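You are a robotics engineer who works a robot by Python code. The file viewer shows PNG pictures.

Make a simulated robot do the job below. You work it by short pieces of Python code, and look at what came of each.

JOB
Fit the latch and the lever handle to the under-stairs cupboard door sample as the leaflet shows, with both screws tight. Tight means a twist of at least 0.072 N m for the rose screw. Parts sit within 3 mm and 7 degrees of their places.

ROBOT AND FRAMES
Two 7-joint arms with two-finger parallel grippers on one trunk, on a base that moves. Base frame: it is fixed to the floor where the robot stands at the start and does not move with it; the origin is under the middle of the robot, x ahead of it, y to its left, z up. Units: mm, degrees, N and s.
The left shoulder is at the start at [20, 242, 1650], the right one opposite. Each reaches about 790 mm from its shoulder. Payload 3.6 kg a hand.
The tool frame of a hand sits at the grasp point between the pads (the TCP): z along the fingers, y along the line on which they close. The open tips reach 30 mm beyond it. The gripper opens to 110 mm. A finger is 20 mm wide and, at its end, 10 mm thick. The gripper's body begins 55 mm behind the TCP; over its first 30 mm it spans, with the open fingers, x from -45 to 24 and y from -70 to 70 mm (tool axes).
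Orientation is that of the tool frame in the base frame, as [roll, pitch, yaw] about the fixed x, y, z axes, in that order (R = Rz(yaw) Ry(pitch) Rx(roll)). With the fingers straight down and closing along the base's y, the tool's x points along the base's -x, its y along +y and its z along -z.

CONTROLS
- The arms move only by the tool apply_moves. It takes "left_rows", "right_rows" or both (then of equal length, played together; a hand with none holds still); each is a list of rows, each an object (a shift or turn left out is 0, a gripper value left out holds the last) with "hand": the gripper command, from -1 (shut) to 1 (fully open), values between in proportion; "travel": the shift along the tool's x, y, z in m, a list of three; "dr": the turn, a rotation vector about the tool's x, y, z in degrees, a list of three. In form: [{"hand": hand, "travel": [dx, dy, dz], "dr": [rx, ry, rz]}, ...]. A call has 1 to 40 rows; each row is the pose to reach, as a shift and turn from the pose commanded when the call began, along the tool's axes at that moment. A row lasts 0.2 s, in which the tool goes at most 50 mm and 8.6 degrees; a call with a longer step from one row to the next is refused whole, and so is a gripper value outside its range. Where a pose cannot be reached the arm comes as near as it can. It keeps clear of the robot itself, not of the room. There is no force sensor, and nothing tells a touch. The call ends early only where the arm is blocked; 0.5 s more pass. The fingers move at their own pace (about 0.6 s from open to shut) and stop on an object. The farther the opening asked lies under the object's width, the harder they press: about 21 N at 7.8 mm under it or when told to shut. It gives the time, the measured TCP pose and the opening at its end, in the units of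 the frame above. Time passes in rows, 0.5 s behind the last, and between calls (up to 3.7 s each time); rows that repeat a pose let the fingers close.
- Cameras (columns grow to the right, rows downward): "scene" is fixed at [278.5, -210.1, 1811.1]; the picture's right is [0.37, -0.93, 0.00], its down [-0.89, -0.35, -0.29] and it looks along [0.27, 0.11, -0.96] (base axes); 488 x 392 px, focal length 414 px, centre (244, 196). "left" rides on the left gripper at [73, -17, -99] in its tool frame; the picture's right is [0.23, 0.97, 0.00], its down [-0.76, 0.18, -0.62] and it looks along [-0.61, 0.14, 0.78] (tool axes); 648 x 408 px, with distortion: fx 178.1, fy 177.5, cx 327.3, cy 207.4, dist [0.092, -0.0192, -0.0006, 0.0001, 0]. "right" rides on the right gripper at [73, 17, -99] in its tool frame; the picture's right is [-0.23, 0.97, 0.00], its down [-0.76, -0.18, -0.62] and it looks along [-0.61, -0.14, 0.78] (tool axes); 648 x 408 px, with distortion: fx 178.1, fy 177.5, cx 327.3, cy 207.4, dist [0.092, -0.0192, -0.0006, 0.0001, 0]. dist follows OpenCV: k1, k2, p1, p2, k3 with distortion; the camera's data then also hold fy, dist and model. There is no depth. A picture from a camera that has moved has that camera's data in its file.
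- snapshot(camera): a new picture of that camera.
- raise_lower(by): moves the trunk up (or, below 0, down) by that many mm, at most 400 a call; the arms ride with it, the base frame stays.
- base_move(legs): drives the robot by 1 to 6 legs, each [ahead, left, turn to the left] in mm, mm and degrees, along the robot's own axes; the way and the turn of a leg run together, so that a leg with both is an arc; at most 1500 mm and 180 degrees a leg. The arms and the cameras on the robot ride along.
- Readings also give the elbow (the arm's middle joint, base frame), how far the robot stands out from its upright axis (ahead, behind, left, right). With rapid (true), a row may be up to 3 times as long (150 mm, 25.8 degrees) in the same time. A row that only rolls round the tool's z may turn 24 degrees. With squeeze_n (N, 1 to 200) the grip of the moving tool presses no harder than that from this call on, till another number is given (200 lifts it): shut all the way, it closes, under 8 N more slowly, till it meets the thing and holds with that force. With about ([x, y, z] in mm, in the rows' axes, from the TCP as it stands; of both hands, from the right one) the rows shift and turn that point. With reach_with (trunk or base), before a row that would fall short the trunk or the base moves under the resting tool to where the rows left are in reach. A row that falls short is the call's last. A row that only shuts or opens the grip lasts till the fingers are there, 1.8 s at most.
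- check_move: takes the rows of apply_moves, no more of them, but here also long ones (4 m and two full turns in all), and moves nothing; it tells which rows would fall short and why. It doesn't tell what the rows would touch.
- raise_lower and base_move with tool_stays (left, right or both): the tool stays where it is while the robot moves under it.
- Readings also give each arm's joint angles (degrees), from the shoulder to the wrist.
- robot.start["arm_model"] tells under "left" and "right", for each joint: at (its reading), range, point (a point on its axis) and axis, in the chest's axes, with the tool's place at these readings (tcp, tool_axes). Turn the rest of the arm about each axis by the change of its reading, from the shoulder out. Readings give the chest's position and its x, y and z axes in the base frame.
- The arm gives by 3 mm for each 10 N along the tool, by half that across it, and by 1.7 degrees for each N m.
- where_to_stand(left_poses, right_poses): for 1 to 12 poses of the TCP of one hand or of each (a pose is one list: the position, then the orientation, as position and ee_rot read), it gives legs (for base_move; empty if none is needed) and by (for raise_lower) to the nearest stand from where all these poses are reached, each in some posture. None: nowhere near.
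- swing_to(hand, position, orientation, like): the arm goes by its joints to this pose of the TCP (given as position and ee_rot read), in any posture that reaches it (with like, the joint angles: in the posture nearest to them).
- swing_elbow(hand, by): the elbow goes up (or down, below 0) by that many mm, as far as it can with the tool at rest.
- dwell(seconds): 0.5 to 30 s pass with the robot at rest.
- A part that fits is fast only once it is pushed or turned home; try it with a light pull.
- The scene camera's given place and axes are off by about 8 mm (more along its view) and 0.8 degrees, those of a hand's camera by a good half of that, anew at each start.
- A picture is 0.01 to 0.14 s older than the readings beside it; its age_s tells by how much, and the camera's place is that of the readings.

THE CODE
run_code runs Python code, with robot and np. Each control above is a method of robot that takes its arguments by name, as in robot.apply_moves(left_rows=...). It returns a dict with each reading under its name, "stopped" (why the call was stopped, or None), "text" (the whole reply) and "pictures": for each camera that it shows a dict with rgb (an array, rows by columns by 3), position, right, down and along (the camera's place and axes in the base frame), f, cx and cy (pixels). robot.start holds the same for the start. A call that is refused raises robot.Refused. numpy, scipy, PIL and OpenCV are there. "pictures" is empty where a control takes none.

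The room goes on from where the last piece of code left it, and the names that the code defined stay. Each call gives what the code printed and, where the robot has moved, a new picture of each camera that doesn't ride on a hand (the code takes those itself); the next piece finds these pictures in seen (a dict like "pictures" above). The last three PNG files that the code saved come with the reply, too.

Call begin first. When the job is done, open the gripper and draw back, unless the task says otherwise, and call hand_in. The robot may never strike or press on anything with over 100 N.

Request:
begin()

```text
The code runs in /workdir/runs/start0.
time_s: 0.0
left_position: [396.7, 107.1, 1177.7]
left_ee_rot: [-180.0, 0.0, -180.0]
left_opening: 110.0
left_joint angles: [14.2, -6.2, -17.6, 82.5, 40.1, -121.3, 60.0]
left_elbow: [124.3, 200.5, 1355.5]
right_position: [353.0, -209.7, 1108.5]
right_ee_rot: [-180.0, -0.1, -179.9]
right_opening: 110.0
right_joint angles: [3.9, 2.4, -8.6, 83.8, 36.4, -105.8, 41.8]
right_elbow: [71.2, -249.8, 1338.7]
trunk travel left (down, up): [-763.0, 0.0]
robot x, y, heading: [-1.7, -1.2, -0.0]
stands out: [456.0, 270.0, 301.0, 303.0]
chest position: [-0.4, -1.0, 1649.7]
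chest axes: [[1.0, 0.0, 0.0007], [0.0, 1.0, 0.0], [-0.0007, 0.0, 1.0]]
at 0 s; pictures: scene
```

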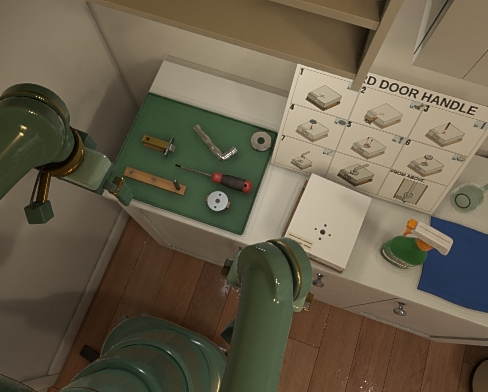

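```python
import numpy as np, cv2
from PIL import Image
print(robot.start.keys())
print(robot.start['arm_model'])
print(robot.start['text'])
p=robot.start['pictures']['scene']
print({k:v for k,v in p.items() if k!='rgb'})
Image.fromarray(p['rgb']).resize((488*3,392*3),Image.LANCZOS).save('scene.png')
for c in ['left','right']:
    r=robot.snapshot(camera=c)
    q=r['pictures'][c]
    print({k:v for k,v in q.items() if k!='rgb'})
    Image.fromarray(q['rgb']).resize((648*2,408*2),Image.LANCZOS).save(c+'.png')
```

```text
dict_keys(['stopped', 'text', 'time_s', 'left_position', 'left_ee_rot', 'left_opening', 'left_joint angles', 'left_elbow', 'right_position', 'right_ee_rot', 'right_opening', 'right_joint angles', 'right_elbow', 'trunk travel left (down, up)', 'robot x, y, heading', 'stands out', 'chest position', 'chest axes', 'pictures', 'arm_model'])
{'left': {'at': [14.21, -6.24, -17.59, 82.5, 40.13, -121.25, 59.99], 'range': [[-66.0, 170.0], [-23.0, 147.0], [-147.0, 147.0], [2.0, 144.0], [-164.0, 164.0], [-164.0, 164.0], [-172.0, 172.0]], 'point': [[19.5, 173.8, 0.2], [19.5, 241.8, 0.2], [42.4, 231.6, -89.9], [122.5, 199.1, -292.6], [212.7, 168.3, -308.8], [396.8, 107.2, -281.7], [396.7, 107.2, -336.7]], 'axis': [[0.0, -1.0, 0.0], [0.9693, 0.0, 0.2458], [-0.2443, 0.1088, 0.9636], [-0.3184, -0.9476, 0.0263], [-0.94, 0.312, -0.1381], [-0.7494, -0.433, 0.5009], [0.0008, 0.0001, 1.0]], 'slides': [False, False, False, False, False, False, False], 'tcp': [396.6, 107.2, -471.7], 'tool_axes': [[-1.0, 0.0, 0.0008], [0.0, 1.0, -0.0001], [-0.0008, -0.0001, -1.0]]}, 'right': {'at': [3.9, 2.37, -8.64, 83.82, 36.43, -105.82, 41.82], 'range': [[-66.0, 170.0], [-23.0, 147.0], [-147.0, 147.0], [2.0, 144.0], [-164.0, 164.0], [-164.0, 164.0], [-172.0, 172.0]], 'point': [[19.5, -173.6,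 0.3], [19.5, -241.6, 0.3], [25.9, -245.5, -93.0], [69.6, -250.2, -308.9], [159.6, -238.5, -342.3], [353.2, -210.2, -351.4], [353.1, -210.2, -406.4]], 'axis': [[0.0, -1.0, 0.0], [-0.9977, 0.0, -0.0684], [0.0683, -0.0414, -0.9968], [0.147, -0.9878, 0.0511], [0.9884, 0.1447, -0.0464], [0.5771, -0.6453, -0.5005], [-0.0006, 0.0, -1.0]], 'slides': [False, False, False, False, False, False, False], 'tcp': [353.0, -210.2, -541.4], 'tool_axes': [[-1.0, 0.0, 0.0007], [0.0, 1.0, 0.0], [-0.0006, 0.0, -1.0]]}}
time_s: 0.0
left_position: [396.7, 107.1, 1177.7]
left_ee_rot: [-180.0, 0.0, -180.0]
left_opening: 110.0
left_joint angles: [14.2, -6.2, -17.6, 82.5, 40.1, -121.3, 60.0]
left_elbow: [124.3, 200.5, 1355.5]
right_position: [353.0, -209.7, 1108.5]
right_ee_rot: [-180.0, -0.1, -179.9]
right_opening: 110.0
right_joint angles: [3.9, 2.4, -8.6, 83.8, 36.4, -105.8, 41.8]
right_elbow: [71.2, -249.8, 1338.7]
trunk travel left (down, up): [-763.0, 0.0]
robot x, y, heading: [-1.7, -1.2, -0.0]
stands out: [456.0, 270.0, 301.0, 303.0]
chest position: [-0.4, -1.0, 1649.7]
chest axes: [[1.0, 0.0, 0.0007], [0.0, 1.0, 0.0], [-0.0007, 0.0, 1.0]]
{'position': array([ 278.5, -210.1, 1811.1]), 'right': array([ 0.371 , -0.9286,  0.    ]), 'down': array([-0.888 , -0.3548, -0.2925]), 'along': array([ 0.2716,  0.1085, -0.9563]), 'f': 413.6, 'cx': 244.0, 'cy': 196.0, 'age_s': 0.079}
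{'position': array([ 325.2,   90.7, 1276.4]), 'right': array([-0.2282,  0.9736, -0.    ]), 'down': array([0.7613, 0.1784, 0.6233]), 'along': array([ 0.6068,  0.1422, -0.782 ]), 'f': 178.1, 'cx': 327.3, 'cy': 207.4, 'fy': 177.5, 'dist': array([ 0.092 , -0.0192, -0.0006,  0.0001,  0.    ]), 'model': 'radial', 'age_s': 0.026}
{'position': array([ 281. , -193.9, 1206.9]), 'right': array([2.265e-01, 9.740e-01, 6.000e-04]), 'down': array([ 0.7612, -0.1774,  0.6237]), 'along': array([ 0.6076, -0.1408, -0.7816]), 'f': 178.1, 'cx': 327.3, 'cy': 207.4, 'fy': 177.5, 'dist': array([ 0.092 , -0.0192, -0.0006,  0.0001,  0.    ]), 'model': 'radial', 'age_s': 0.043}
at 0 s; pictures: scene.png, left.png, right.png
```

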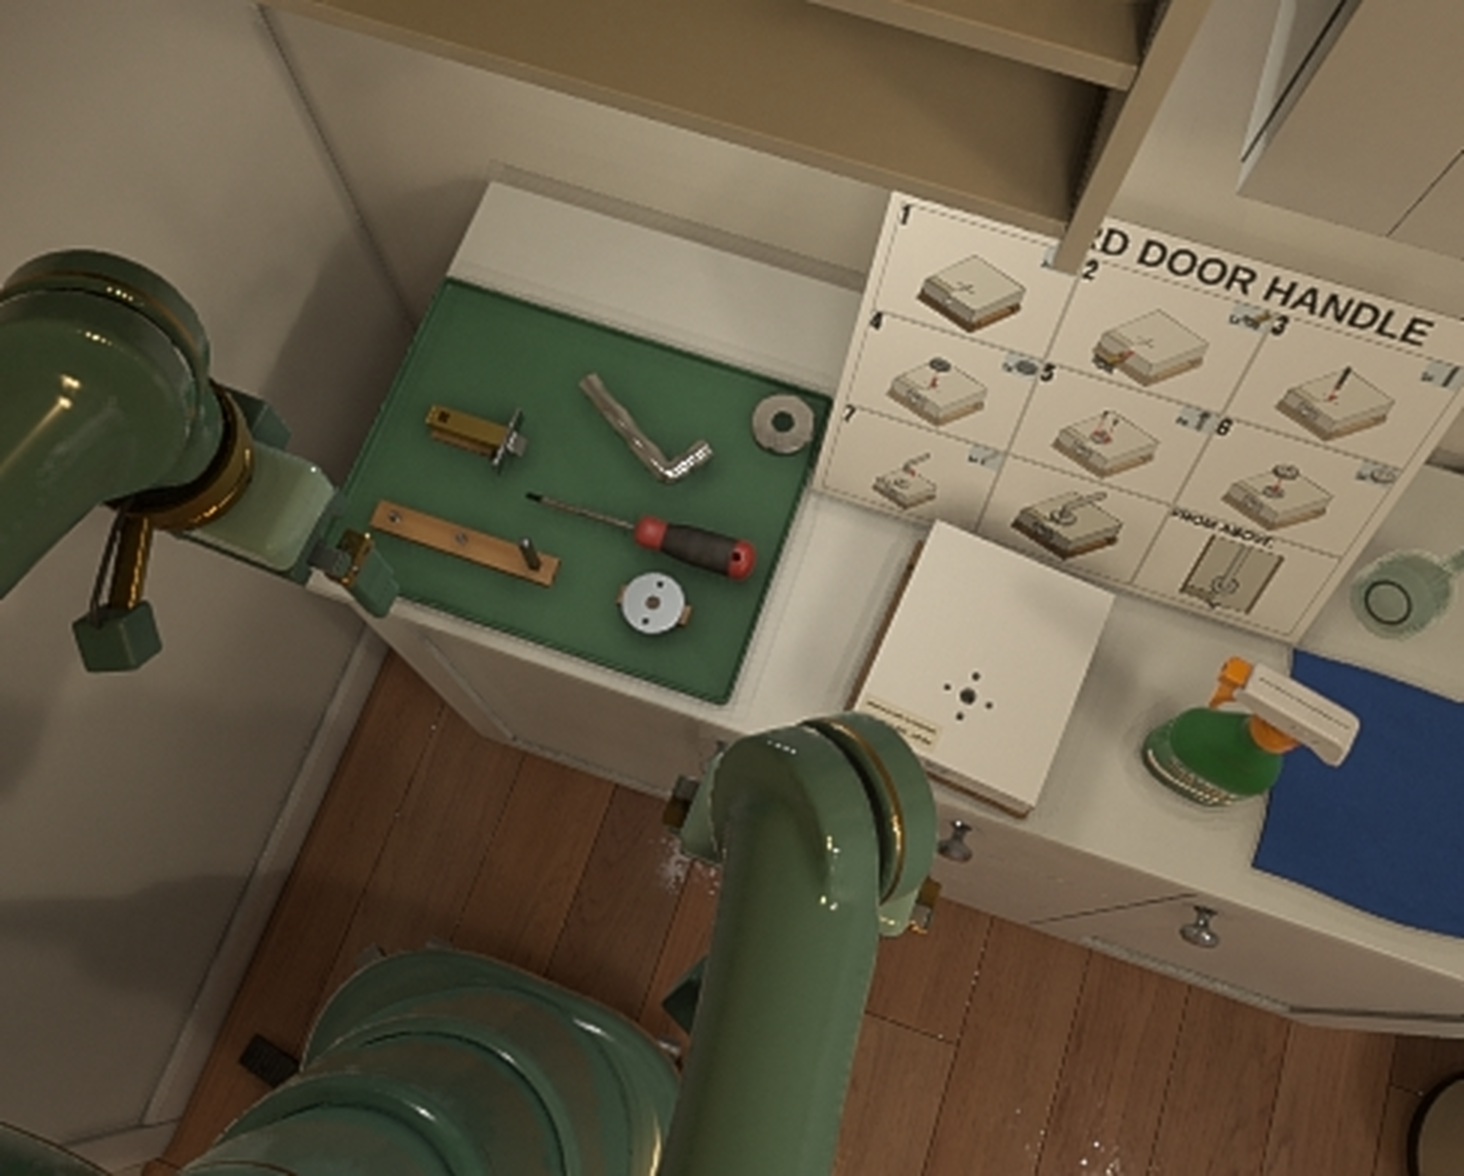

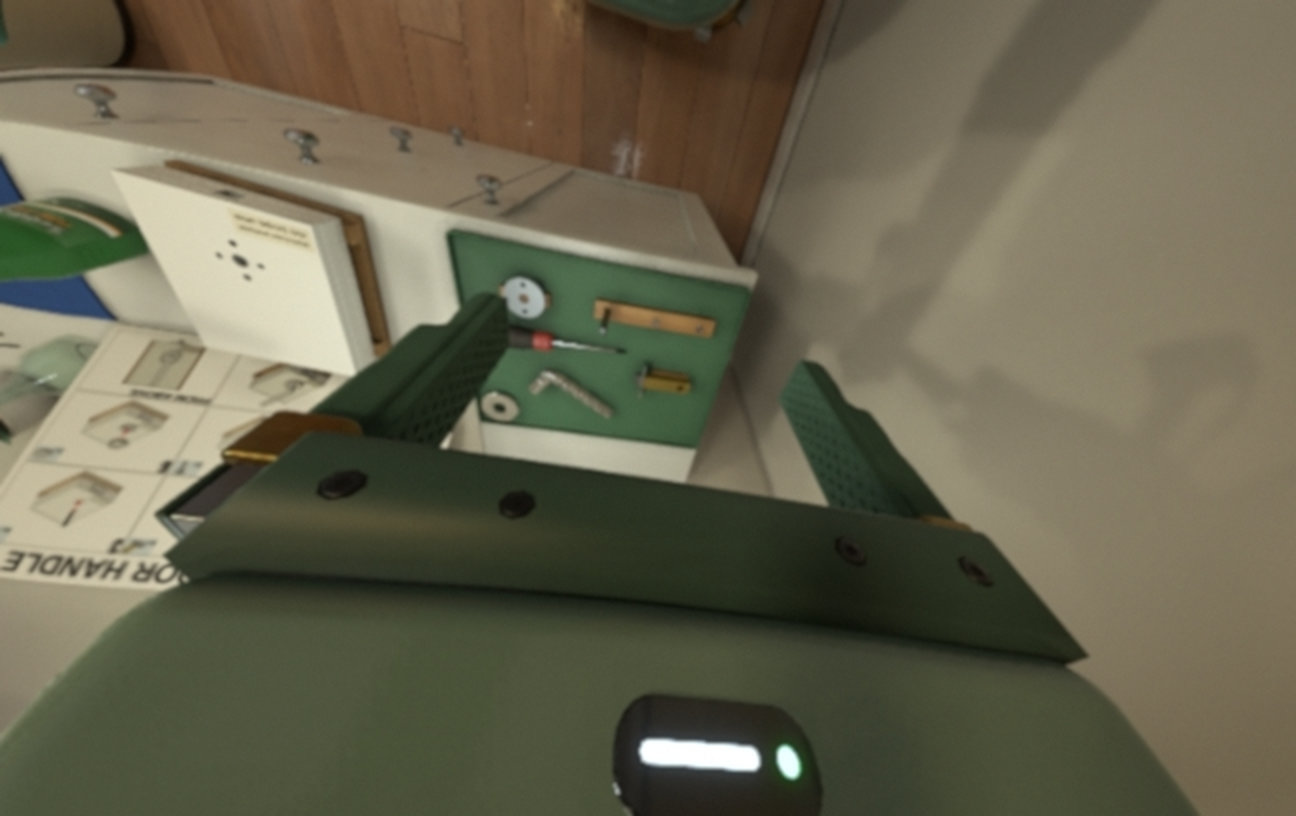

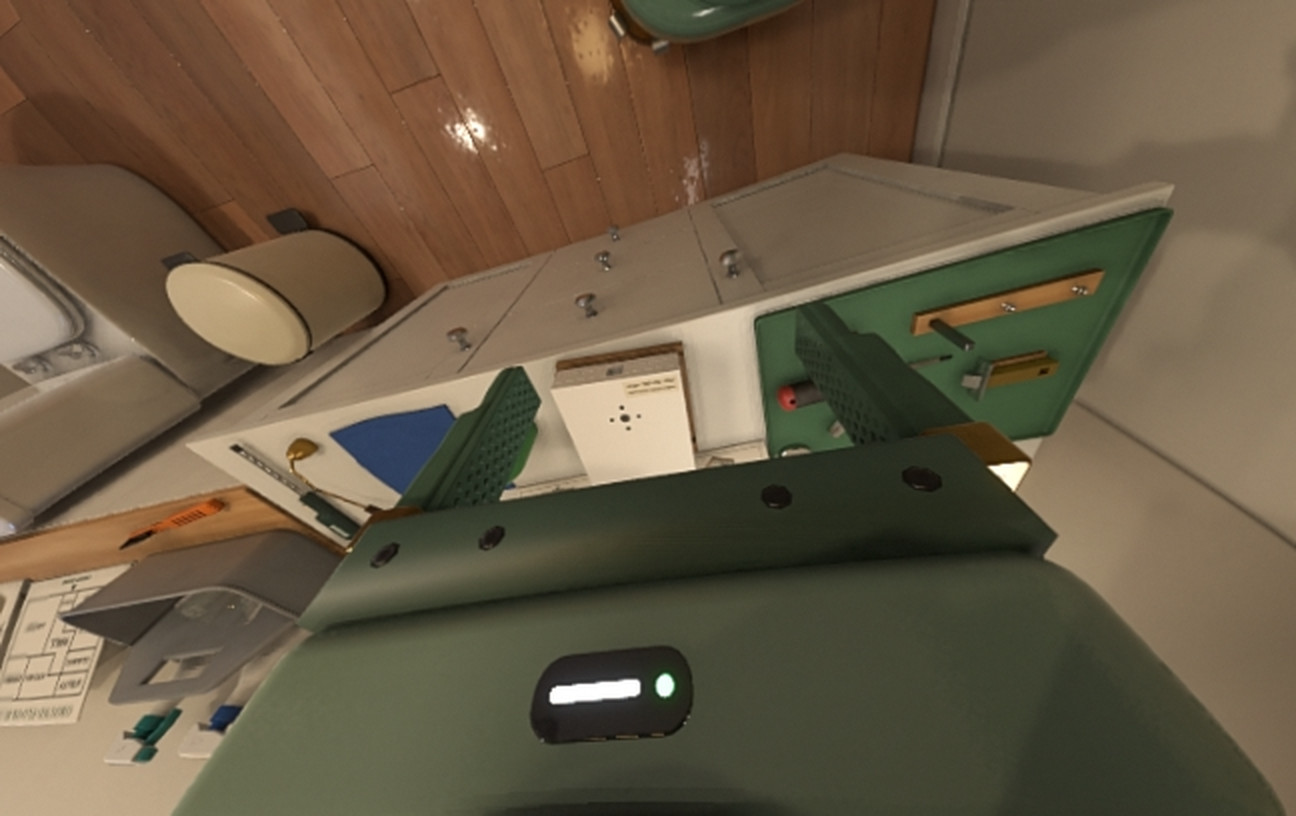

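```python
from scipy.spatial.transform import Rotation as Rot
def ray(p,u,v):
    if 'dist' in p and p['dist'] is not None:
        K=np.array([[p['f'],0,p['cx']],[0,p['fy'],p['cy']],[0,0,1.]])
        x,y=cv2.undistortPointsIter(np.array([[[u,v]]],float),K,np.array(p['dist'],float),None,None,(3,100,1e-10))[0,0]
    else:
        x=(u-p['cx'])/p['f'];y=(v-p['cy'])/p['f']
    d=np.array(p['along'])+x*np.array(p['right'])+y*np.array(p['down'])
    return np.array(p['position'],float),d/np.linalg.norm(d)
def proj(p,P):
    P=np.atleast_2d(np.array(P,float))-p['position']
    z=P@p['along'];x=P@p['right']/z;y=P@p['down']/z
    if 'dist' in p and p['dist'] is not None:
        k1,k2,p1,p2,k3=p['dist'];r2=x*x+y*y;f=1+k1*r2+k2*r2*r2+k3*r2**3
        x,y=x*f+2*p1*x*y+p2*(r2+2*x*x),y*f+p1*(r2+2*y*y)+2*p2*x*y
    return np.stack([p['cx']+p['f']*x,p['cy']+p.get('fy',p['f'])*y],1)
def onz(p,u,v,z):
    o,d=ray(p,u,v);return o+d*(z-o[2])/d[2]
def tri(obs):
    A=np.zeros((3,3));b=np.zeros(3);rs=[]
    for p,u,v in obs:
        o,d=ray(p,u,v);M=np.eye(3)-np.outer(d,d);A+=M;b+=M@o;rs.append((o,M))
    X=np.linalg.solve(A,b)
    return X.round(1),[round(np.linalg.norm(M@(X-o)),1) for o,M in rs]
S0=robot.start['pictures']['scene']
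L0=robot.snapshot(camera='left')['pictures']['left'];R0=robot.snapshot(camera='right')['pictures']['right']
def s3(u,v):return (S0,(u+.5)/3-.5,(v+.5)/3-.5)
def l2(u,v):return (L0,(u+.5)/2-.5,(v+.5)/2-.5)
def r2(u,v):return (R0,(u+.5)/2-.5,(v+.5)/2-.5)
print('door hole',tri([s3(967,695),l2(240,261),r2(625,418)]))
print('rose',tri([s3(653,603),l2(523,298)]))
print('cover',tri([s3(783,423),l2(499,407)]))
print('screw1',tri([s3(394,517),l2(699,328),r2(1083,291)]))
print('screw2',tri([s3(461,538),l2(657,321),r2(1011,308)]))
print('spindle top',tri([s3(524,542),l2(604,330),r2(970,345)]))
print('mat corner',tri([s3(724,703),l2(449,231),r2(755,317)]))
print('door corner FR',tri([s3(1033,803),l2(113,170),r2(551,388)]))
print('door corner BL',tri([s3(938,521),l2(355,374)]))
print('driver tip',tri([s3(528,496),l2(626,351),r2(952,357)]))
print('latch hole',tri([s3(444,418),l2(680,386),r2(1044,370)]))
def crop(p,box,s,name,rot=0):
    im=Image.fromarray(p['rgb']).crop(box);im=im.resize((im.width*s,im.height*s),Image.LANCZOS)
    if rot: im=im.rotate(rot,expand=True)
    im.save(name)
crop(S0,(260,55,488,225),6,'a.png')
crop(S0,(110,90,290,240),7,'b.png')
```

```text
door hole (array([ 540.1, -297.5,  865.3]), [np.float64(8.1), np.float64(3.4), np.float64(5.4)])
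rose (array([529.6, -37.3, 813.6]), [np.float64(4.3), np.float64(4.3)])
cover (array([726.1, -77.4, 807. ]), [np.float64(4.4), np.float64(4.4)])
screw1 (array([515.5, 193.3, 824.5]), [np.float64(4.0), np.float64(2.7), np.float64(4.5)])
screw2 (array([519.9, 135.3, 821.6]), [np.float64(4.5), np.float64(3.6), np.float64(4.0)])
spindle top (array([523.7,  70.5, 870.1]), [np.float64(4.6), np.float64(3.4), np.float64(2.4)])
mat corner (array([ 475.3, -121.2,  803.8]), [np.float64(6.3), np.float64(4.1), np.float64(2.6)])
door corner FR (array([ 481.1, -371.9,  859.8]), [np.float64(8.2), np.float64(3.1), np.float64(6.8)])
door corner BL (array([ 669.2, -234.3,  856.9]), [np.float64(3.7), np.float64(3.7)])
driver tip (array([578.8, 102.7, 810.5]), [np.float64(5.0), np.float64(4.0), np.float64(3.3)])
latch hole (array([611.5, 193.9, 825.4]), [np.float64(2.5), np.float64(2.6), np.float64(2.7)])
at 0 s; pictures: a.png, b.png
```

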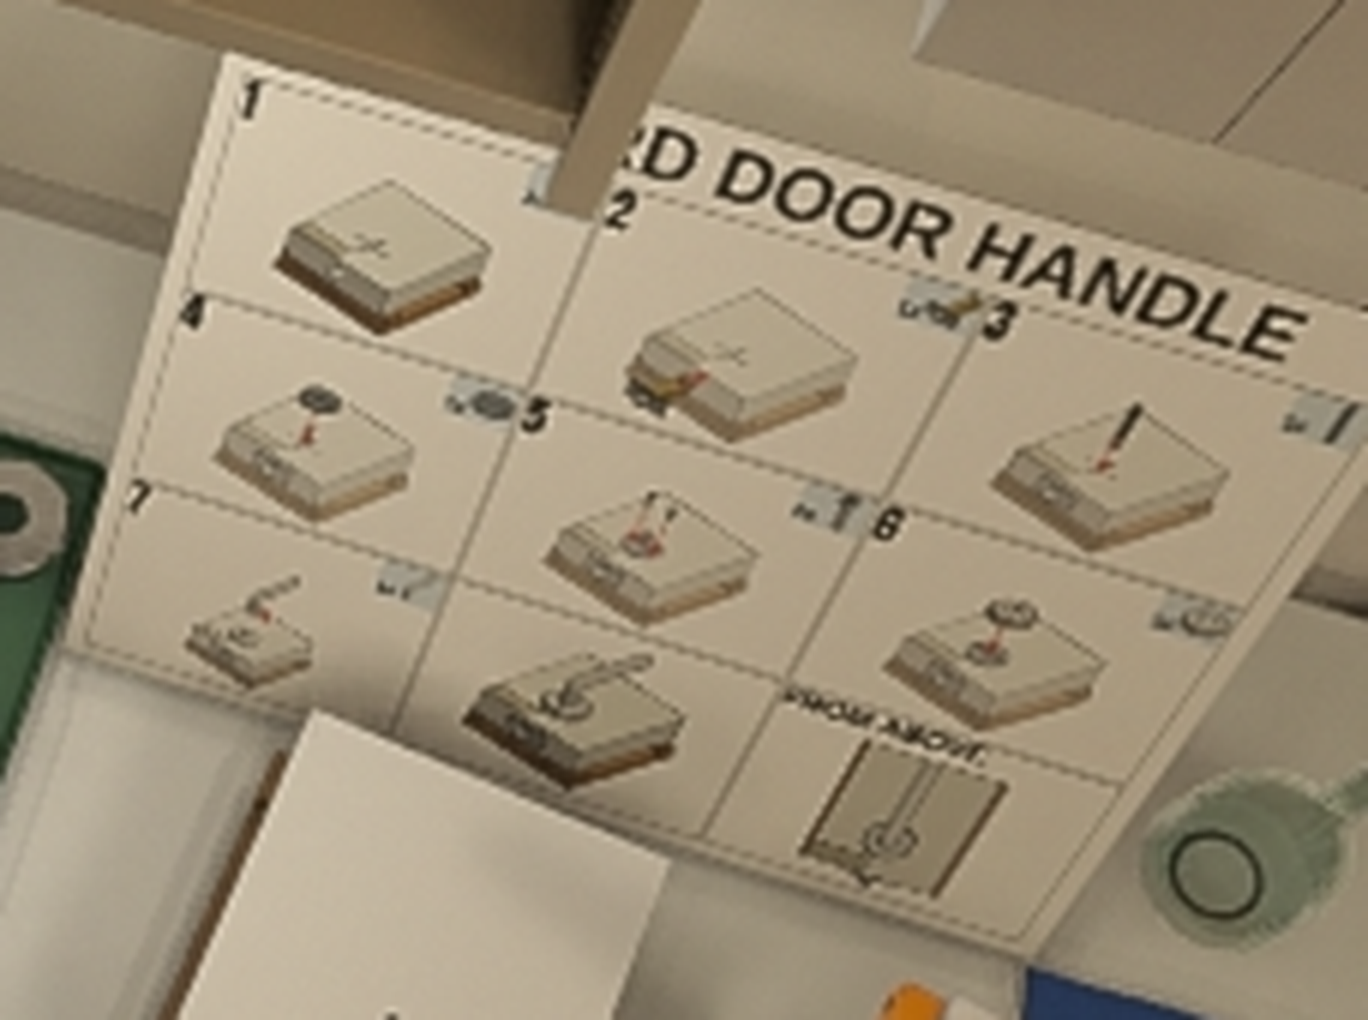

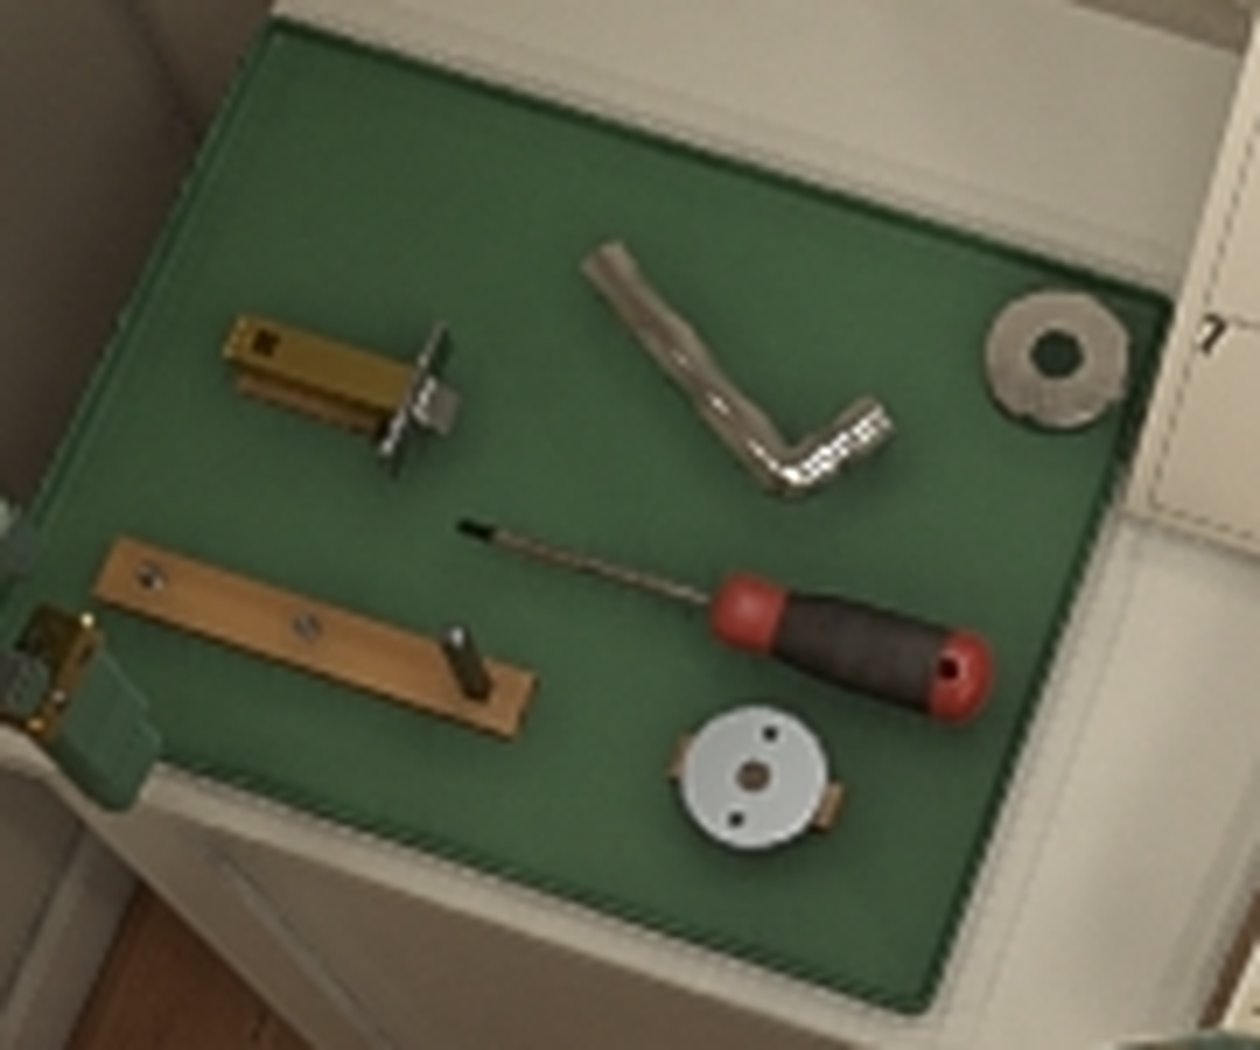

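```python
ST={}
def upd(r):
    for k,v in r.items():
        if k not in('pictures','text'): ST[k]=v
    return r
upd(robot.start)
def E(e):return Rot.from_euler('xyz',e,degrees=True).as_matrix()
def Rz(a):return Rot.from_euler('z',a,degrees=True).as_matrix()
def Ry(a):return Rot.from_euler('y',a,degrees=True).as_matrix()
def Rx(a):return Rot.from_euler('x',a,degrees=True).as_matrix()
def eul(R):return Rot.from_matrix(R).as_euler('xyz',degrees=True)
DOWN=np.diag([-1.,1,-1])
def pose(h):return np.array(ST[h+'_position'],float),E(ST[h+'_ee_rot'])
CMD={h:pose(h) for h in('left','right')}
def sync(h=None):
    for k in([h] if h else ['left','right']):CMD[k]=pose(k)
def show(h=None):
    for k in([h] if h else ['left','right']):
        print(k,ST[k+'_position'],ST[k+'_ee_rot'],'open',ST[k+'_opening'],'q',ST[k+'_joint angles'],'elb',ST[k+'_elbow'])
def path(p0,R0,p,R,step,ang):
    rv=Rot.from_matrix(R0.T@R).as_rotvec()
    n=max(1,int(np.ceil(max(np.linalg.norm(p-p0)/step,np.degrees(np.linalg.norm(rv))/ang)-1e-6)))
    return [(p0+(p-p0)*i/n,R0@Rot.from_rotvec(rv*i/n).as_matrix()) for i in range(1,n+1)]
def torows(p0,R0,ps,hand=None):
    rows=[]
    for p,R in ps:
        d={'travel':(R0.T@(p-p0)/1000).tolist(),'dr':np.degrees(Rot.from_matrix(R0.T@R).as_rotvec()).tolist()}
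        if hand is not None:d['hand']=hand
        rows.append(d)
    return rows
def play(h,ps,hand=None,chunk=40,**kw):
    for i in range(0,len(ps),chunk):
        p0,R0=CMD[h];c=ps[i:i+chunk]
        r=upd(robot.apply_moves(**{h+'_rows':torows(p0,R0,c,hand)},**kw))
        CMD[h]=c[-1]
        if r['stopped']:
            print('STOPPED',r['stopped']);sync(h);return r
    return r
def go(h,p=None,R=None,step=30,ang=7,hand=None,hold=0,quiet=False,**kw):
    p0,R0=CMD[h]
    p=p0 if p is None else np.array(p,float);R=R0 if R is None else R
    ps=path(p0,R0,p,R,step,ang);ps+= [ps[-1]]*hold
    r=play(h,ps,hand,**kw)
    pm,Rm=pose(h)
    if not quiet: print(h,'at',pm,'err',(pm-p).round(1),'rot err',np.degrees(Rot.from_matrix(Rm@R.T).as_rotvec()).round(1),'open',ST[h+'_opening'],'q',ST[h+'_joint angles'])
    return r
def chk(h,*pr):
    p0,R0=CMD[h]
    r=robot.check_move(**{h+'_rows':torows(p0,R0,[(np.array(p,float),R) for p,R in pr])});print(r['text'])
PICS=[]
def snap(c,name=None,s=2,rot=0):
    r=upd(robot.snapshot(camera=c));q=dict(r['pictures'][c]);q['cam']=c
    if c!='scene':q['tcp']=pose(c)
    PICS.append(q);q['id']=len(PICS)-1
    if name:
        im=Image.fromarray(q['rgb']);im=im.resize((im.width*s,im.height*s),Image.BICUBIC)
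        if rot:im=im.rotate(rot)
        im.save(name)
    print('pic',q['id'],c)
    return q
go('right',R=Ry(-55)@DOWN)
go('left',R=Ry(-55)@DOWN)
a=snap('right','a.png',rot=180);b=snap('left','b.png',rot=180)
show()
```

```text
right at [ 352.5 -209.3 1108.7] err [-0.5  0.4  0.2] rot err [-0.1 -0.   0. ] open 110.0 q [-19.4, 4.6, -10.8, 89.2, -26.6, -20.2, 42.8]
left at [ 397.6  107.3 1178.7] err [0.9 0.2 1. ] rot err [ 0.2 -0.1 -0.3] open 110.0 q [-3.2, 12.9, -40.8, 96.0, -23.6, -56.5, 76.1]
pic 0 right
pic 1 left
left [397.6, 107.3, 1178.7] [179.7, 55.1, 179.5] open 110.0 q [-3.2, 12.9, -40.8, 96.0, -23.6, -56.5, 76.1] elb [21.9, 291.7, 1341.2]
right [352.5, -209.9, 1108.4] [-179.9, 55.0, -180.0] open 110.0 q [-19.4, 4.5, -10.7, 89.1, -26.6, -20.3, 42.8] elb [-55.3, -261.5, 1346.3]
at 5 s; pictures: scene, a.png, b.png
```

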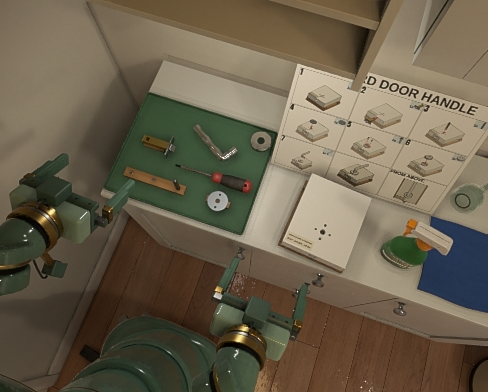

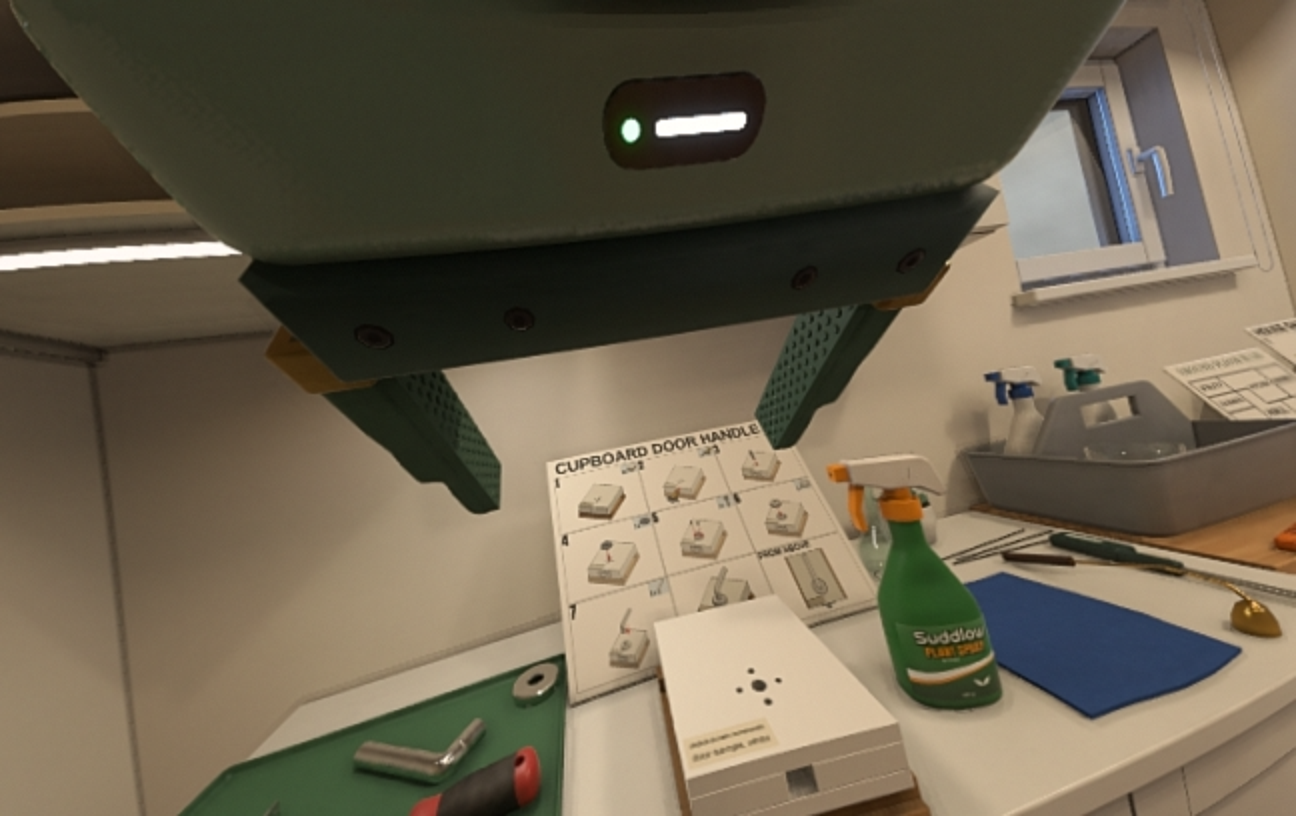

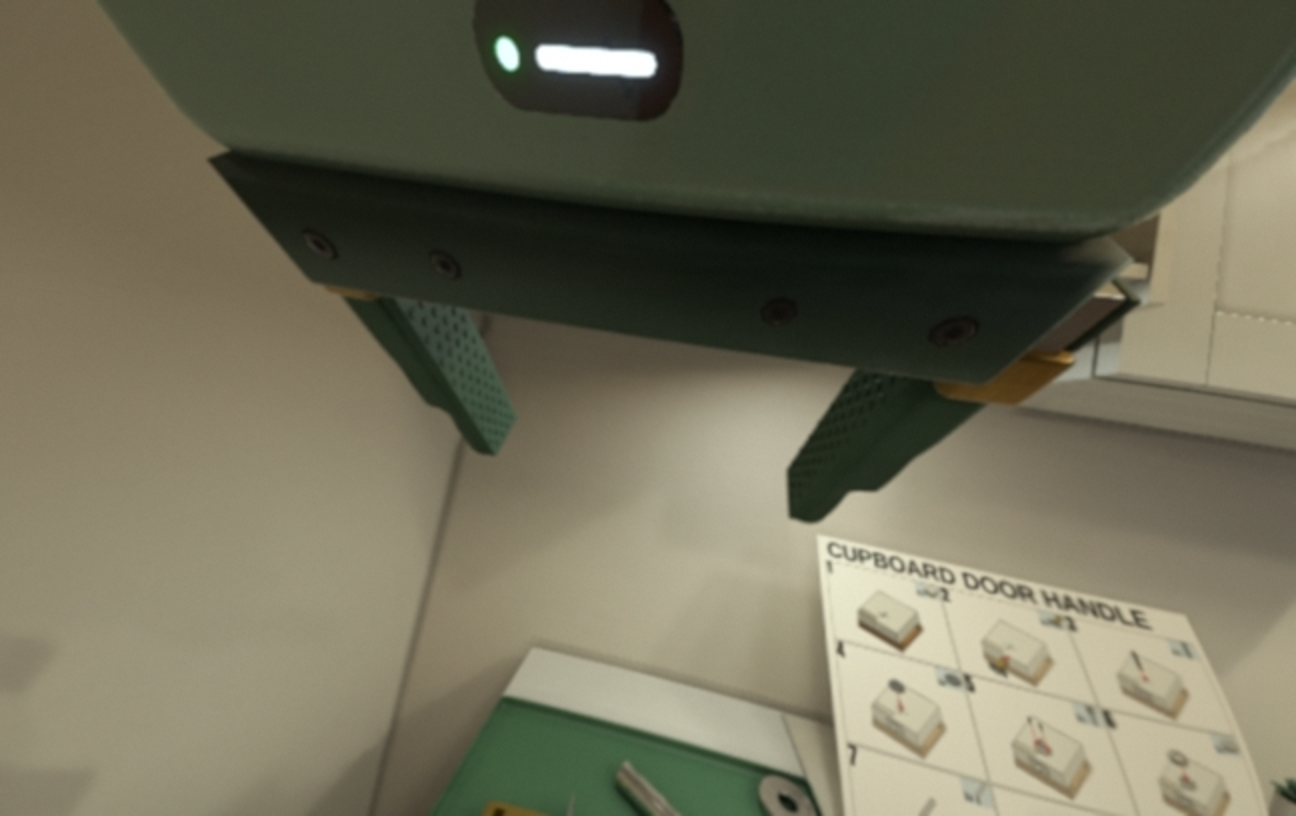

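```python
def pr(p,u,v,s=2):  # from 180-rotated, s-scaled picture
    return (p,647-((u+.5)/s-.5),407-((v+.5)/s-.5))
print('counter back left',onz(*s3(490,180),800),tri([s3(490,180),pr(b,533,648)]))
print('counter front left',onz(*r2(1172,185),800))
print('leaflet TL',tri([s3(892,192),pr(a,546,461),pr(b,817,536)]))
print('leaflet TR',tri([pr(a,757,420),pr(b,1186,615)]))
print('leaflet BL',tri([s3(811,489),pr(a,571,706)]))
print('leaflet BR',tri([s3(1295,641),pr(a,877,603)]))
print('spray nozzle',tri([s3(1233,667),pr(a,836,471)]))
print('spray back',tri([s3(1345,745),pr(a,938,488)]))
print('spray base',onz(*s3(1200,760),810))
print('wall corner/shelf',tri([pr(a,95,360),pr(b,488,330)]))
def plane(p1,p2):
    o,d1=ray(*p1);_,d2=ray(*p2);n=np.cross(d1,d2);return o,n/np.linalg.norm(n)
o,n=plane(pr(a,0,225),pr(a,185,215))
for uv in[(300,5),(700,130),(1055,235)]:
    oo,d=ray(*s3(*uv));print('shelf edge',oo+d*((o-oo)@n)/(d@n))
for z in(1250,1300,1350):print(z,onz(*s3(1062,275),z),onz(*s3(1055,235),z))
print('door hole',tri([r2(625,418),pr(a,759,685),l2(240,261)]))
print('bore',tri([r2(615,371),pr(a,802,781),l2(228,194)]))
```

```text
counter back left [856.61039279 268.83738392 800.        ] (array([862.6, 271.4, 788.2]), [np.float64(2.7), np.float64(2.7)])
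counter front left [444.2909001  245.76806003 800.        ]
leaflet TL (array([ 808.4, -113.5, 1061.3]), [np.float64(8.1), np.float64(3.8), np.float64(8.7)])
leaflet TR (array([ 783.6, -456.5, 1070.6]), [np.float64(5.3), np.float64(5.3)])
leaflet BL (array([ 671.6, -123. ,  809.8]), [np.float64(2.6), np.float64(2.6)])
leaflet BR (array([ 705.2, -540.9,  799.9]), [np.float64(12.5), np.float64(12.5)])
spray nozzle (array([ 581.7, -439.6, 1012.9]), [np.float64(7.6), np.float64(7.6)])
spray back (array([ 571.2, -534.4,  978.9]), [np.float64(7.9), np.float64(7.9)])
spray base [ 568.65535788 -501.29962815  810.        ]
wall corner/shelf (array([ 840.7,  437.7, 1295.2]), [np.float64(23.3), np.float64(23.3)])
shelf edge [ 596.79872224  130.62482423 1345.86647575]
shelf edge [ 604.19118452  -64.17661879 1343.11192539]
shelf edge [ 612.33533588 -226.89676433 1342.04551416]
1250 [ 656.70338054 -240.58384967 1250.        ] [ 677.84594512 -230.19289912 1250.        ]
1300 [ 623.00142183 -237.86741324 1300.        ] [ 642.25995821 -228.4024073  1300.        ]
1350 [ 589.29946313 -235.1509768  1350.        ] [ 606.6739713  -226.61191549 1350.        ]
door hole (array([ 539.6, -291.3,  871.2]), [np.float64(1.4), np.float64(0.7), np.float64(0.8)])
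bore (array([ 481. , -287.5,  856.2]), [np.float64(1.0), np.float64(0.1), np.float64(1.0)])
at 5 s; pictures: none, as the robot has not moved
```

```python
r=upd(robot.raise_lower(by=-220,tool_stays='both'));print(r['text']);sync()
chk('right',([600,-290,1040],Ry(-55)@DOWN))
```

```text
time_s: 8.6
left_position: [397.6, 106.9, 1179.2]
left_ee_rot: [179.7, 55.1, 179.5]
left_opening: 110.0
left_joint angles: [0.4, 2.7, -32.9, 133.6, 5.2, -99.7, 55.8]
left_elbow: [47.5, 241.9, 1118.4]
right_position: [352.7, -212.3, 1108.7]
right_ee_rot: [-179.9, 55.0, -180.0]
right_opening: 110.0
right_joint angles: [-21.5, 12.1, -13.6, 137.0, 7.2, -70.8, 40.5]
right_elbow: [-65.9, -300.8, 1136.6]
trunk travel left (down, up): [-543.0, 220.0]
robot x, y, heading: [-1.7, -1.2, -0.0]
stands out: [428.0, 270.0, 313.0, 361.0]
chest position: [6.4, 0.9, 1431.7]
chest axes: [[0.9999, 0.0, -0.0163], [0.0, 1.0, 0.0001], [0.0163, -0.0001, 0.9999]]
every row is in reach
at 9 s; pictures: scene
```

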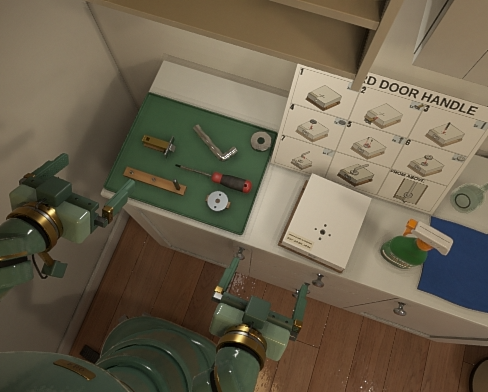

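```python
def ortho(p,O,U,V,ur,vr,s,name=None,grid=0,interp=cv2.INTER_CUBIC):
    us=np.arange(ur[0],ur[1],1/s);vs=np.arange(vr[0],vr[1],1/s)
    uu,vv=np.meshgrid(us,vs)
    P=np.array(O,float)+uu.reshape(-1,1)*np.array(U,float)+vv.reshape(-1,1)*np.array(V,float)
    uv=proj(p,P).astype(np.float32)
    bad=((P-p['position'])@p['along'])/np.linalg.norm(P-p['position'],axis=1)<0.42
    uv[bad]=-10
    im=cv2.remap(p['rgb'],uv[:,0].reshape(uu.shape),uv[:,1].reshape(uu.shape),interp)
    if name:Image.fromarray(im).save(name)
    return im
go('right',[660,-290,1030],Ry(-45)@DOWN)
a=snap('right','a.png',rot=180)
Vl=np.array([-136,0,-256.]);Vl/=np.linalg.norm(Vl)
_=ortho(a,[800,-113,1061],[0,-1,0],Vl,(-20,400),(-20,320),3.5,'b.png')
```

```text
right at [ 659.5 -288.2 1030.8] err [-0.5  1.8  0.8] rot err [ 0.3 -0.1  0.3] open 110.0 q [39.8, 12.1, -16.0, 50.0, 28.1, -48.3, 18.5]
pic 2 right
at 11 s; pictures: scene, a.png, b.png
```

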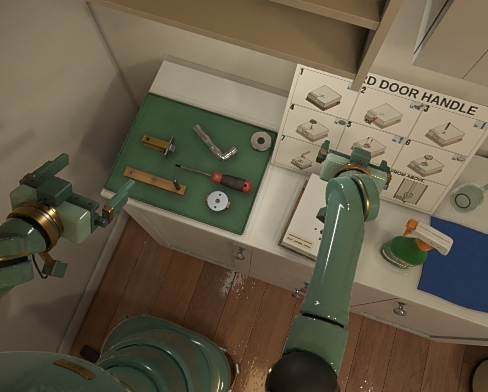

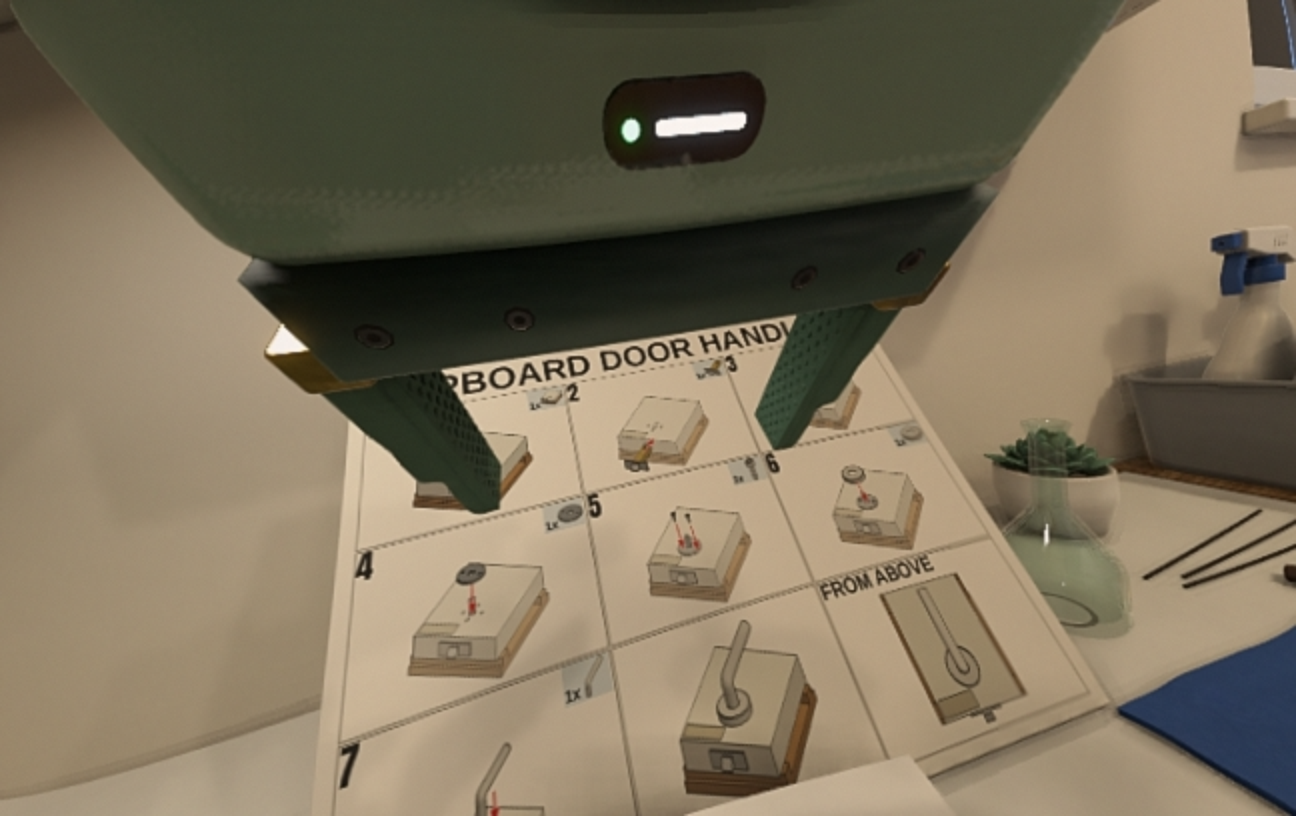

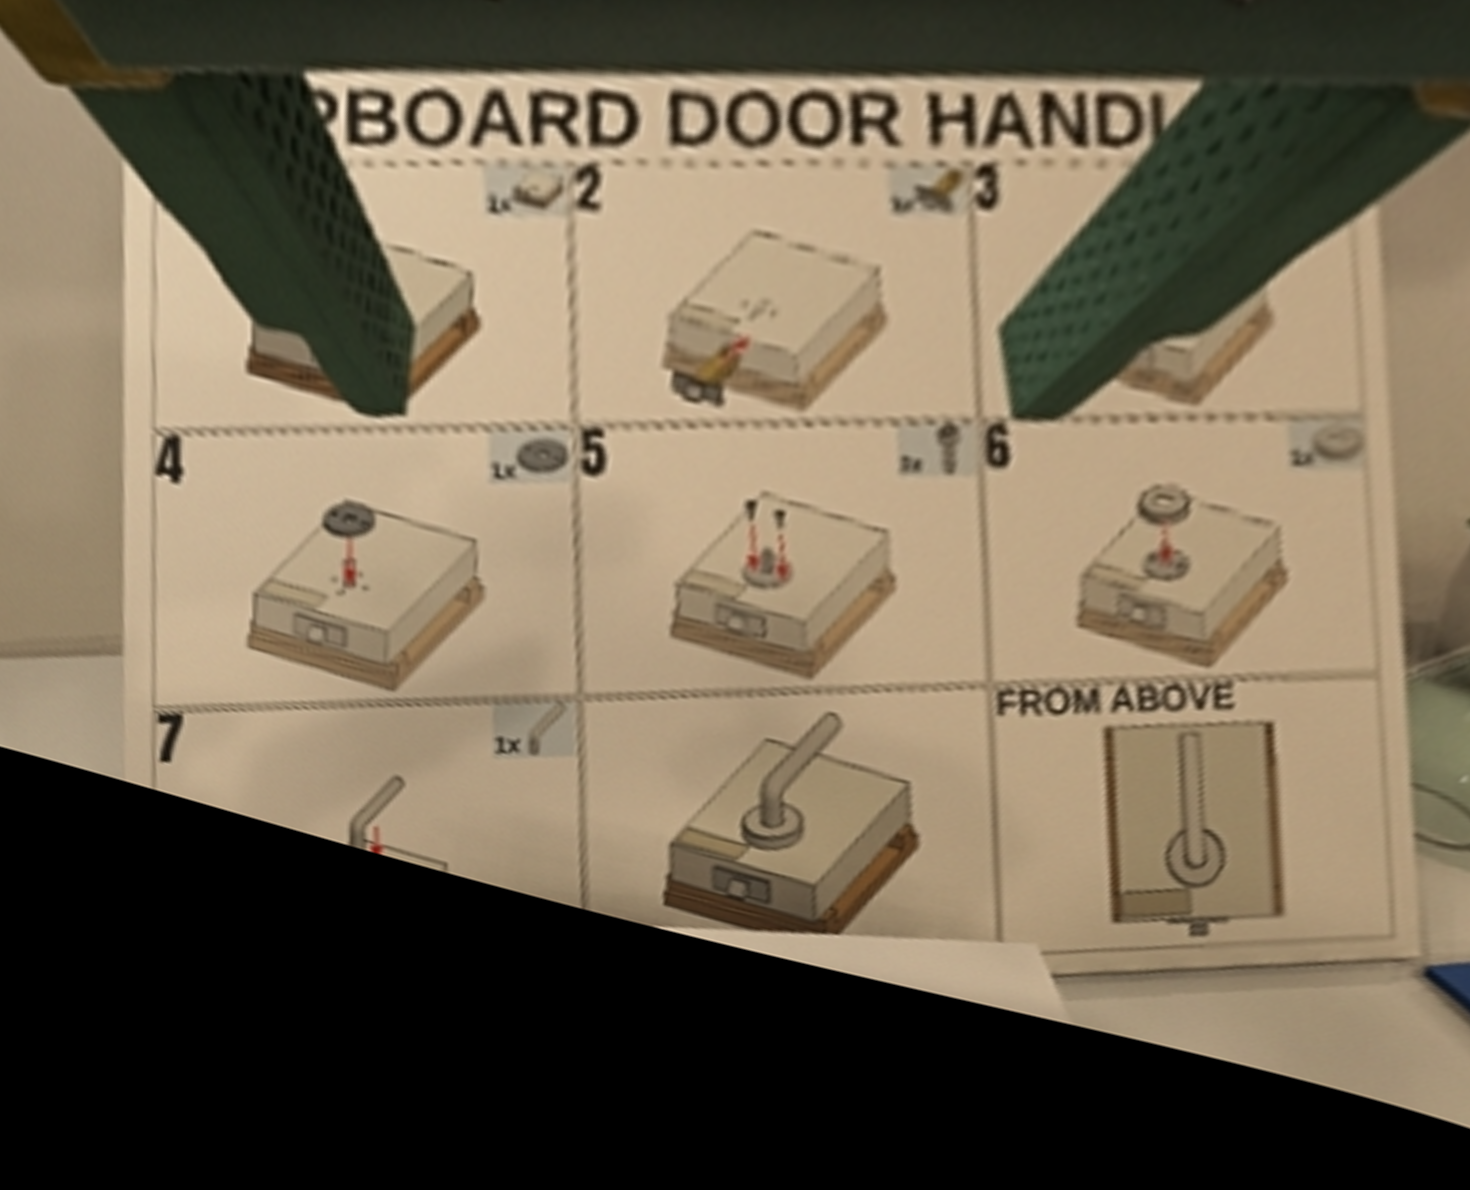

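```python
go('right',[675,-300,965],Ry(-28)@DOWN)
a=snap('right','a.png',rot=180)
_=ortho(a,[800,-113,1061],[0,-1,0],Vl,(130,400),(90,290),5,'b.png')
_=ortho(a,[800,-113,1061],[0,-1,0],Vl,(0,270),(90,290),5,'c.png')
```

```text
right at [ 669.  -292.3  995.4] err [-6.   7.7 30.4] rot err [-0.1 -8.   0.2] open 110.0 q [56.5, 7.1, -18.8, 14.4, 33.4, -38.6, 5.4]
pic 3 right
at 12 s; pictures: scene, a.png, b.png, c.png
```

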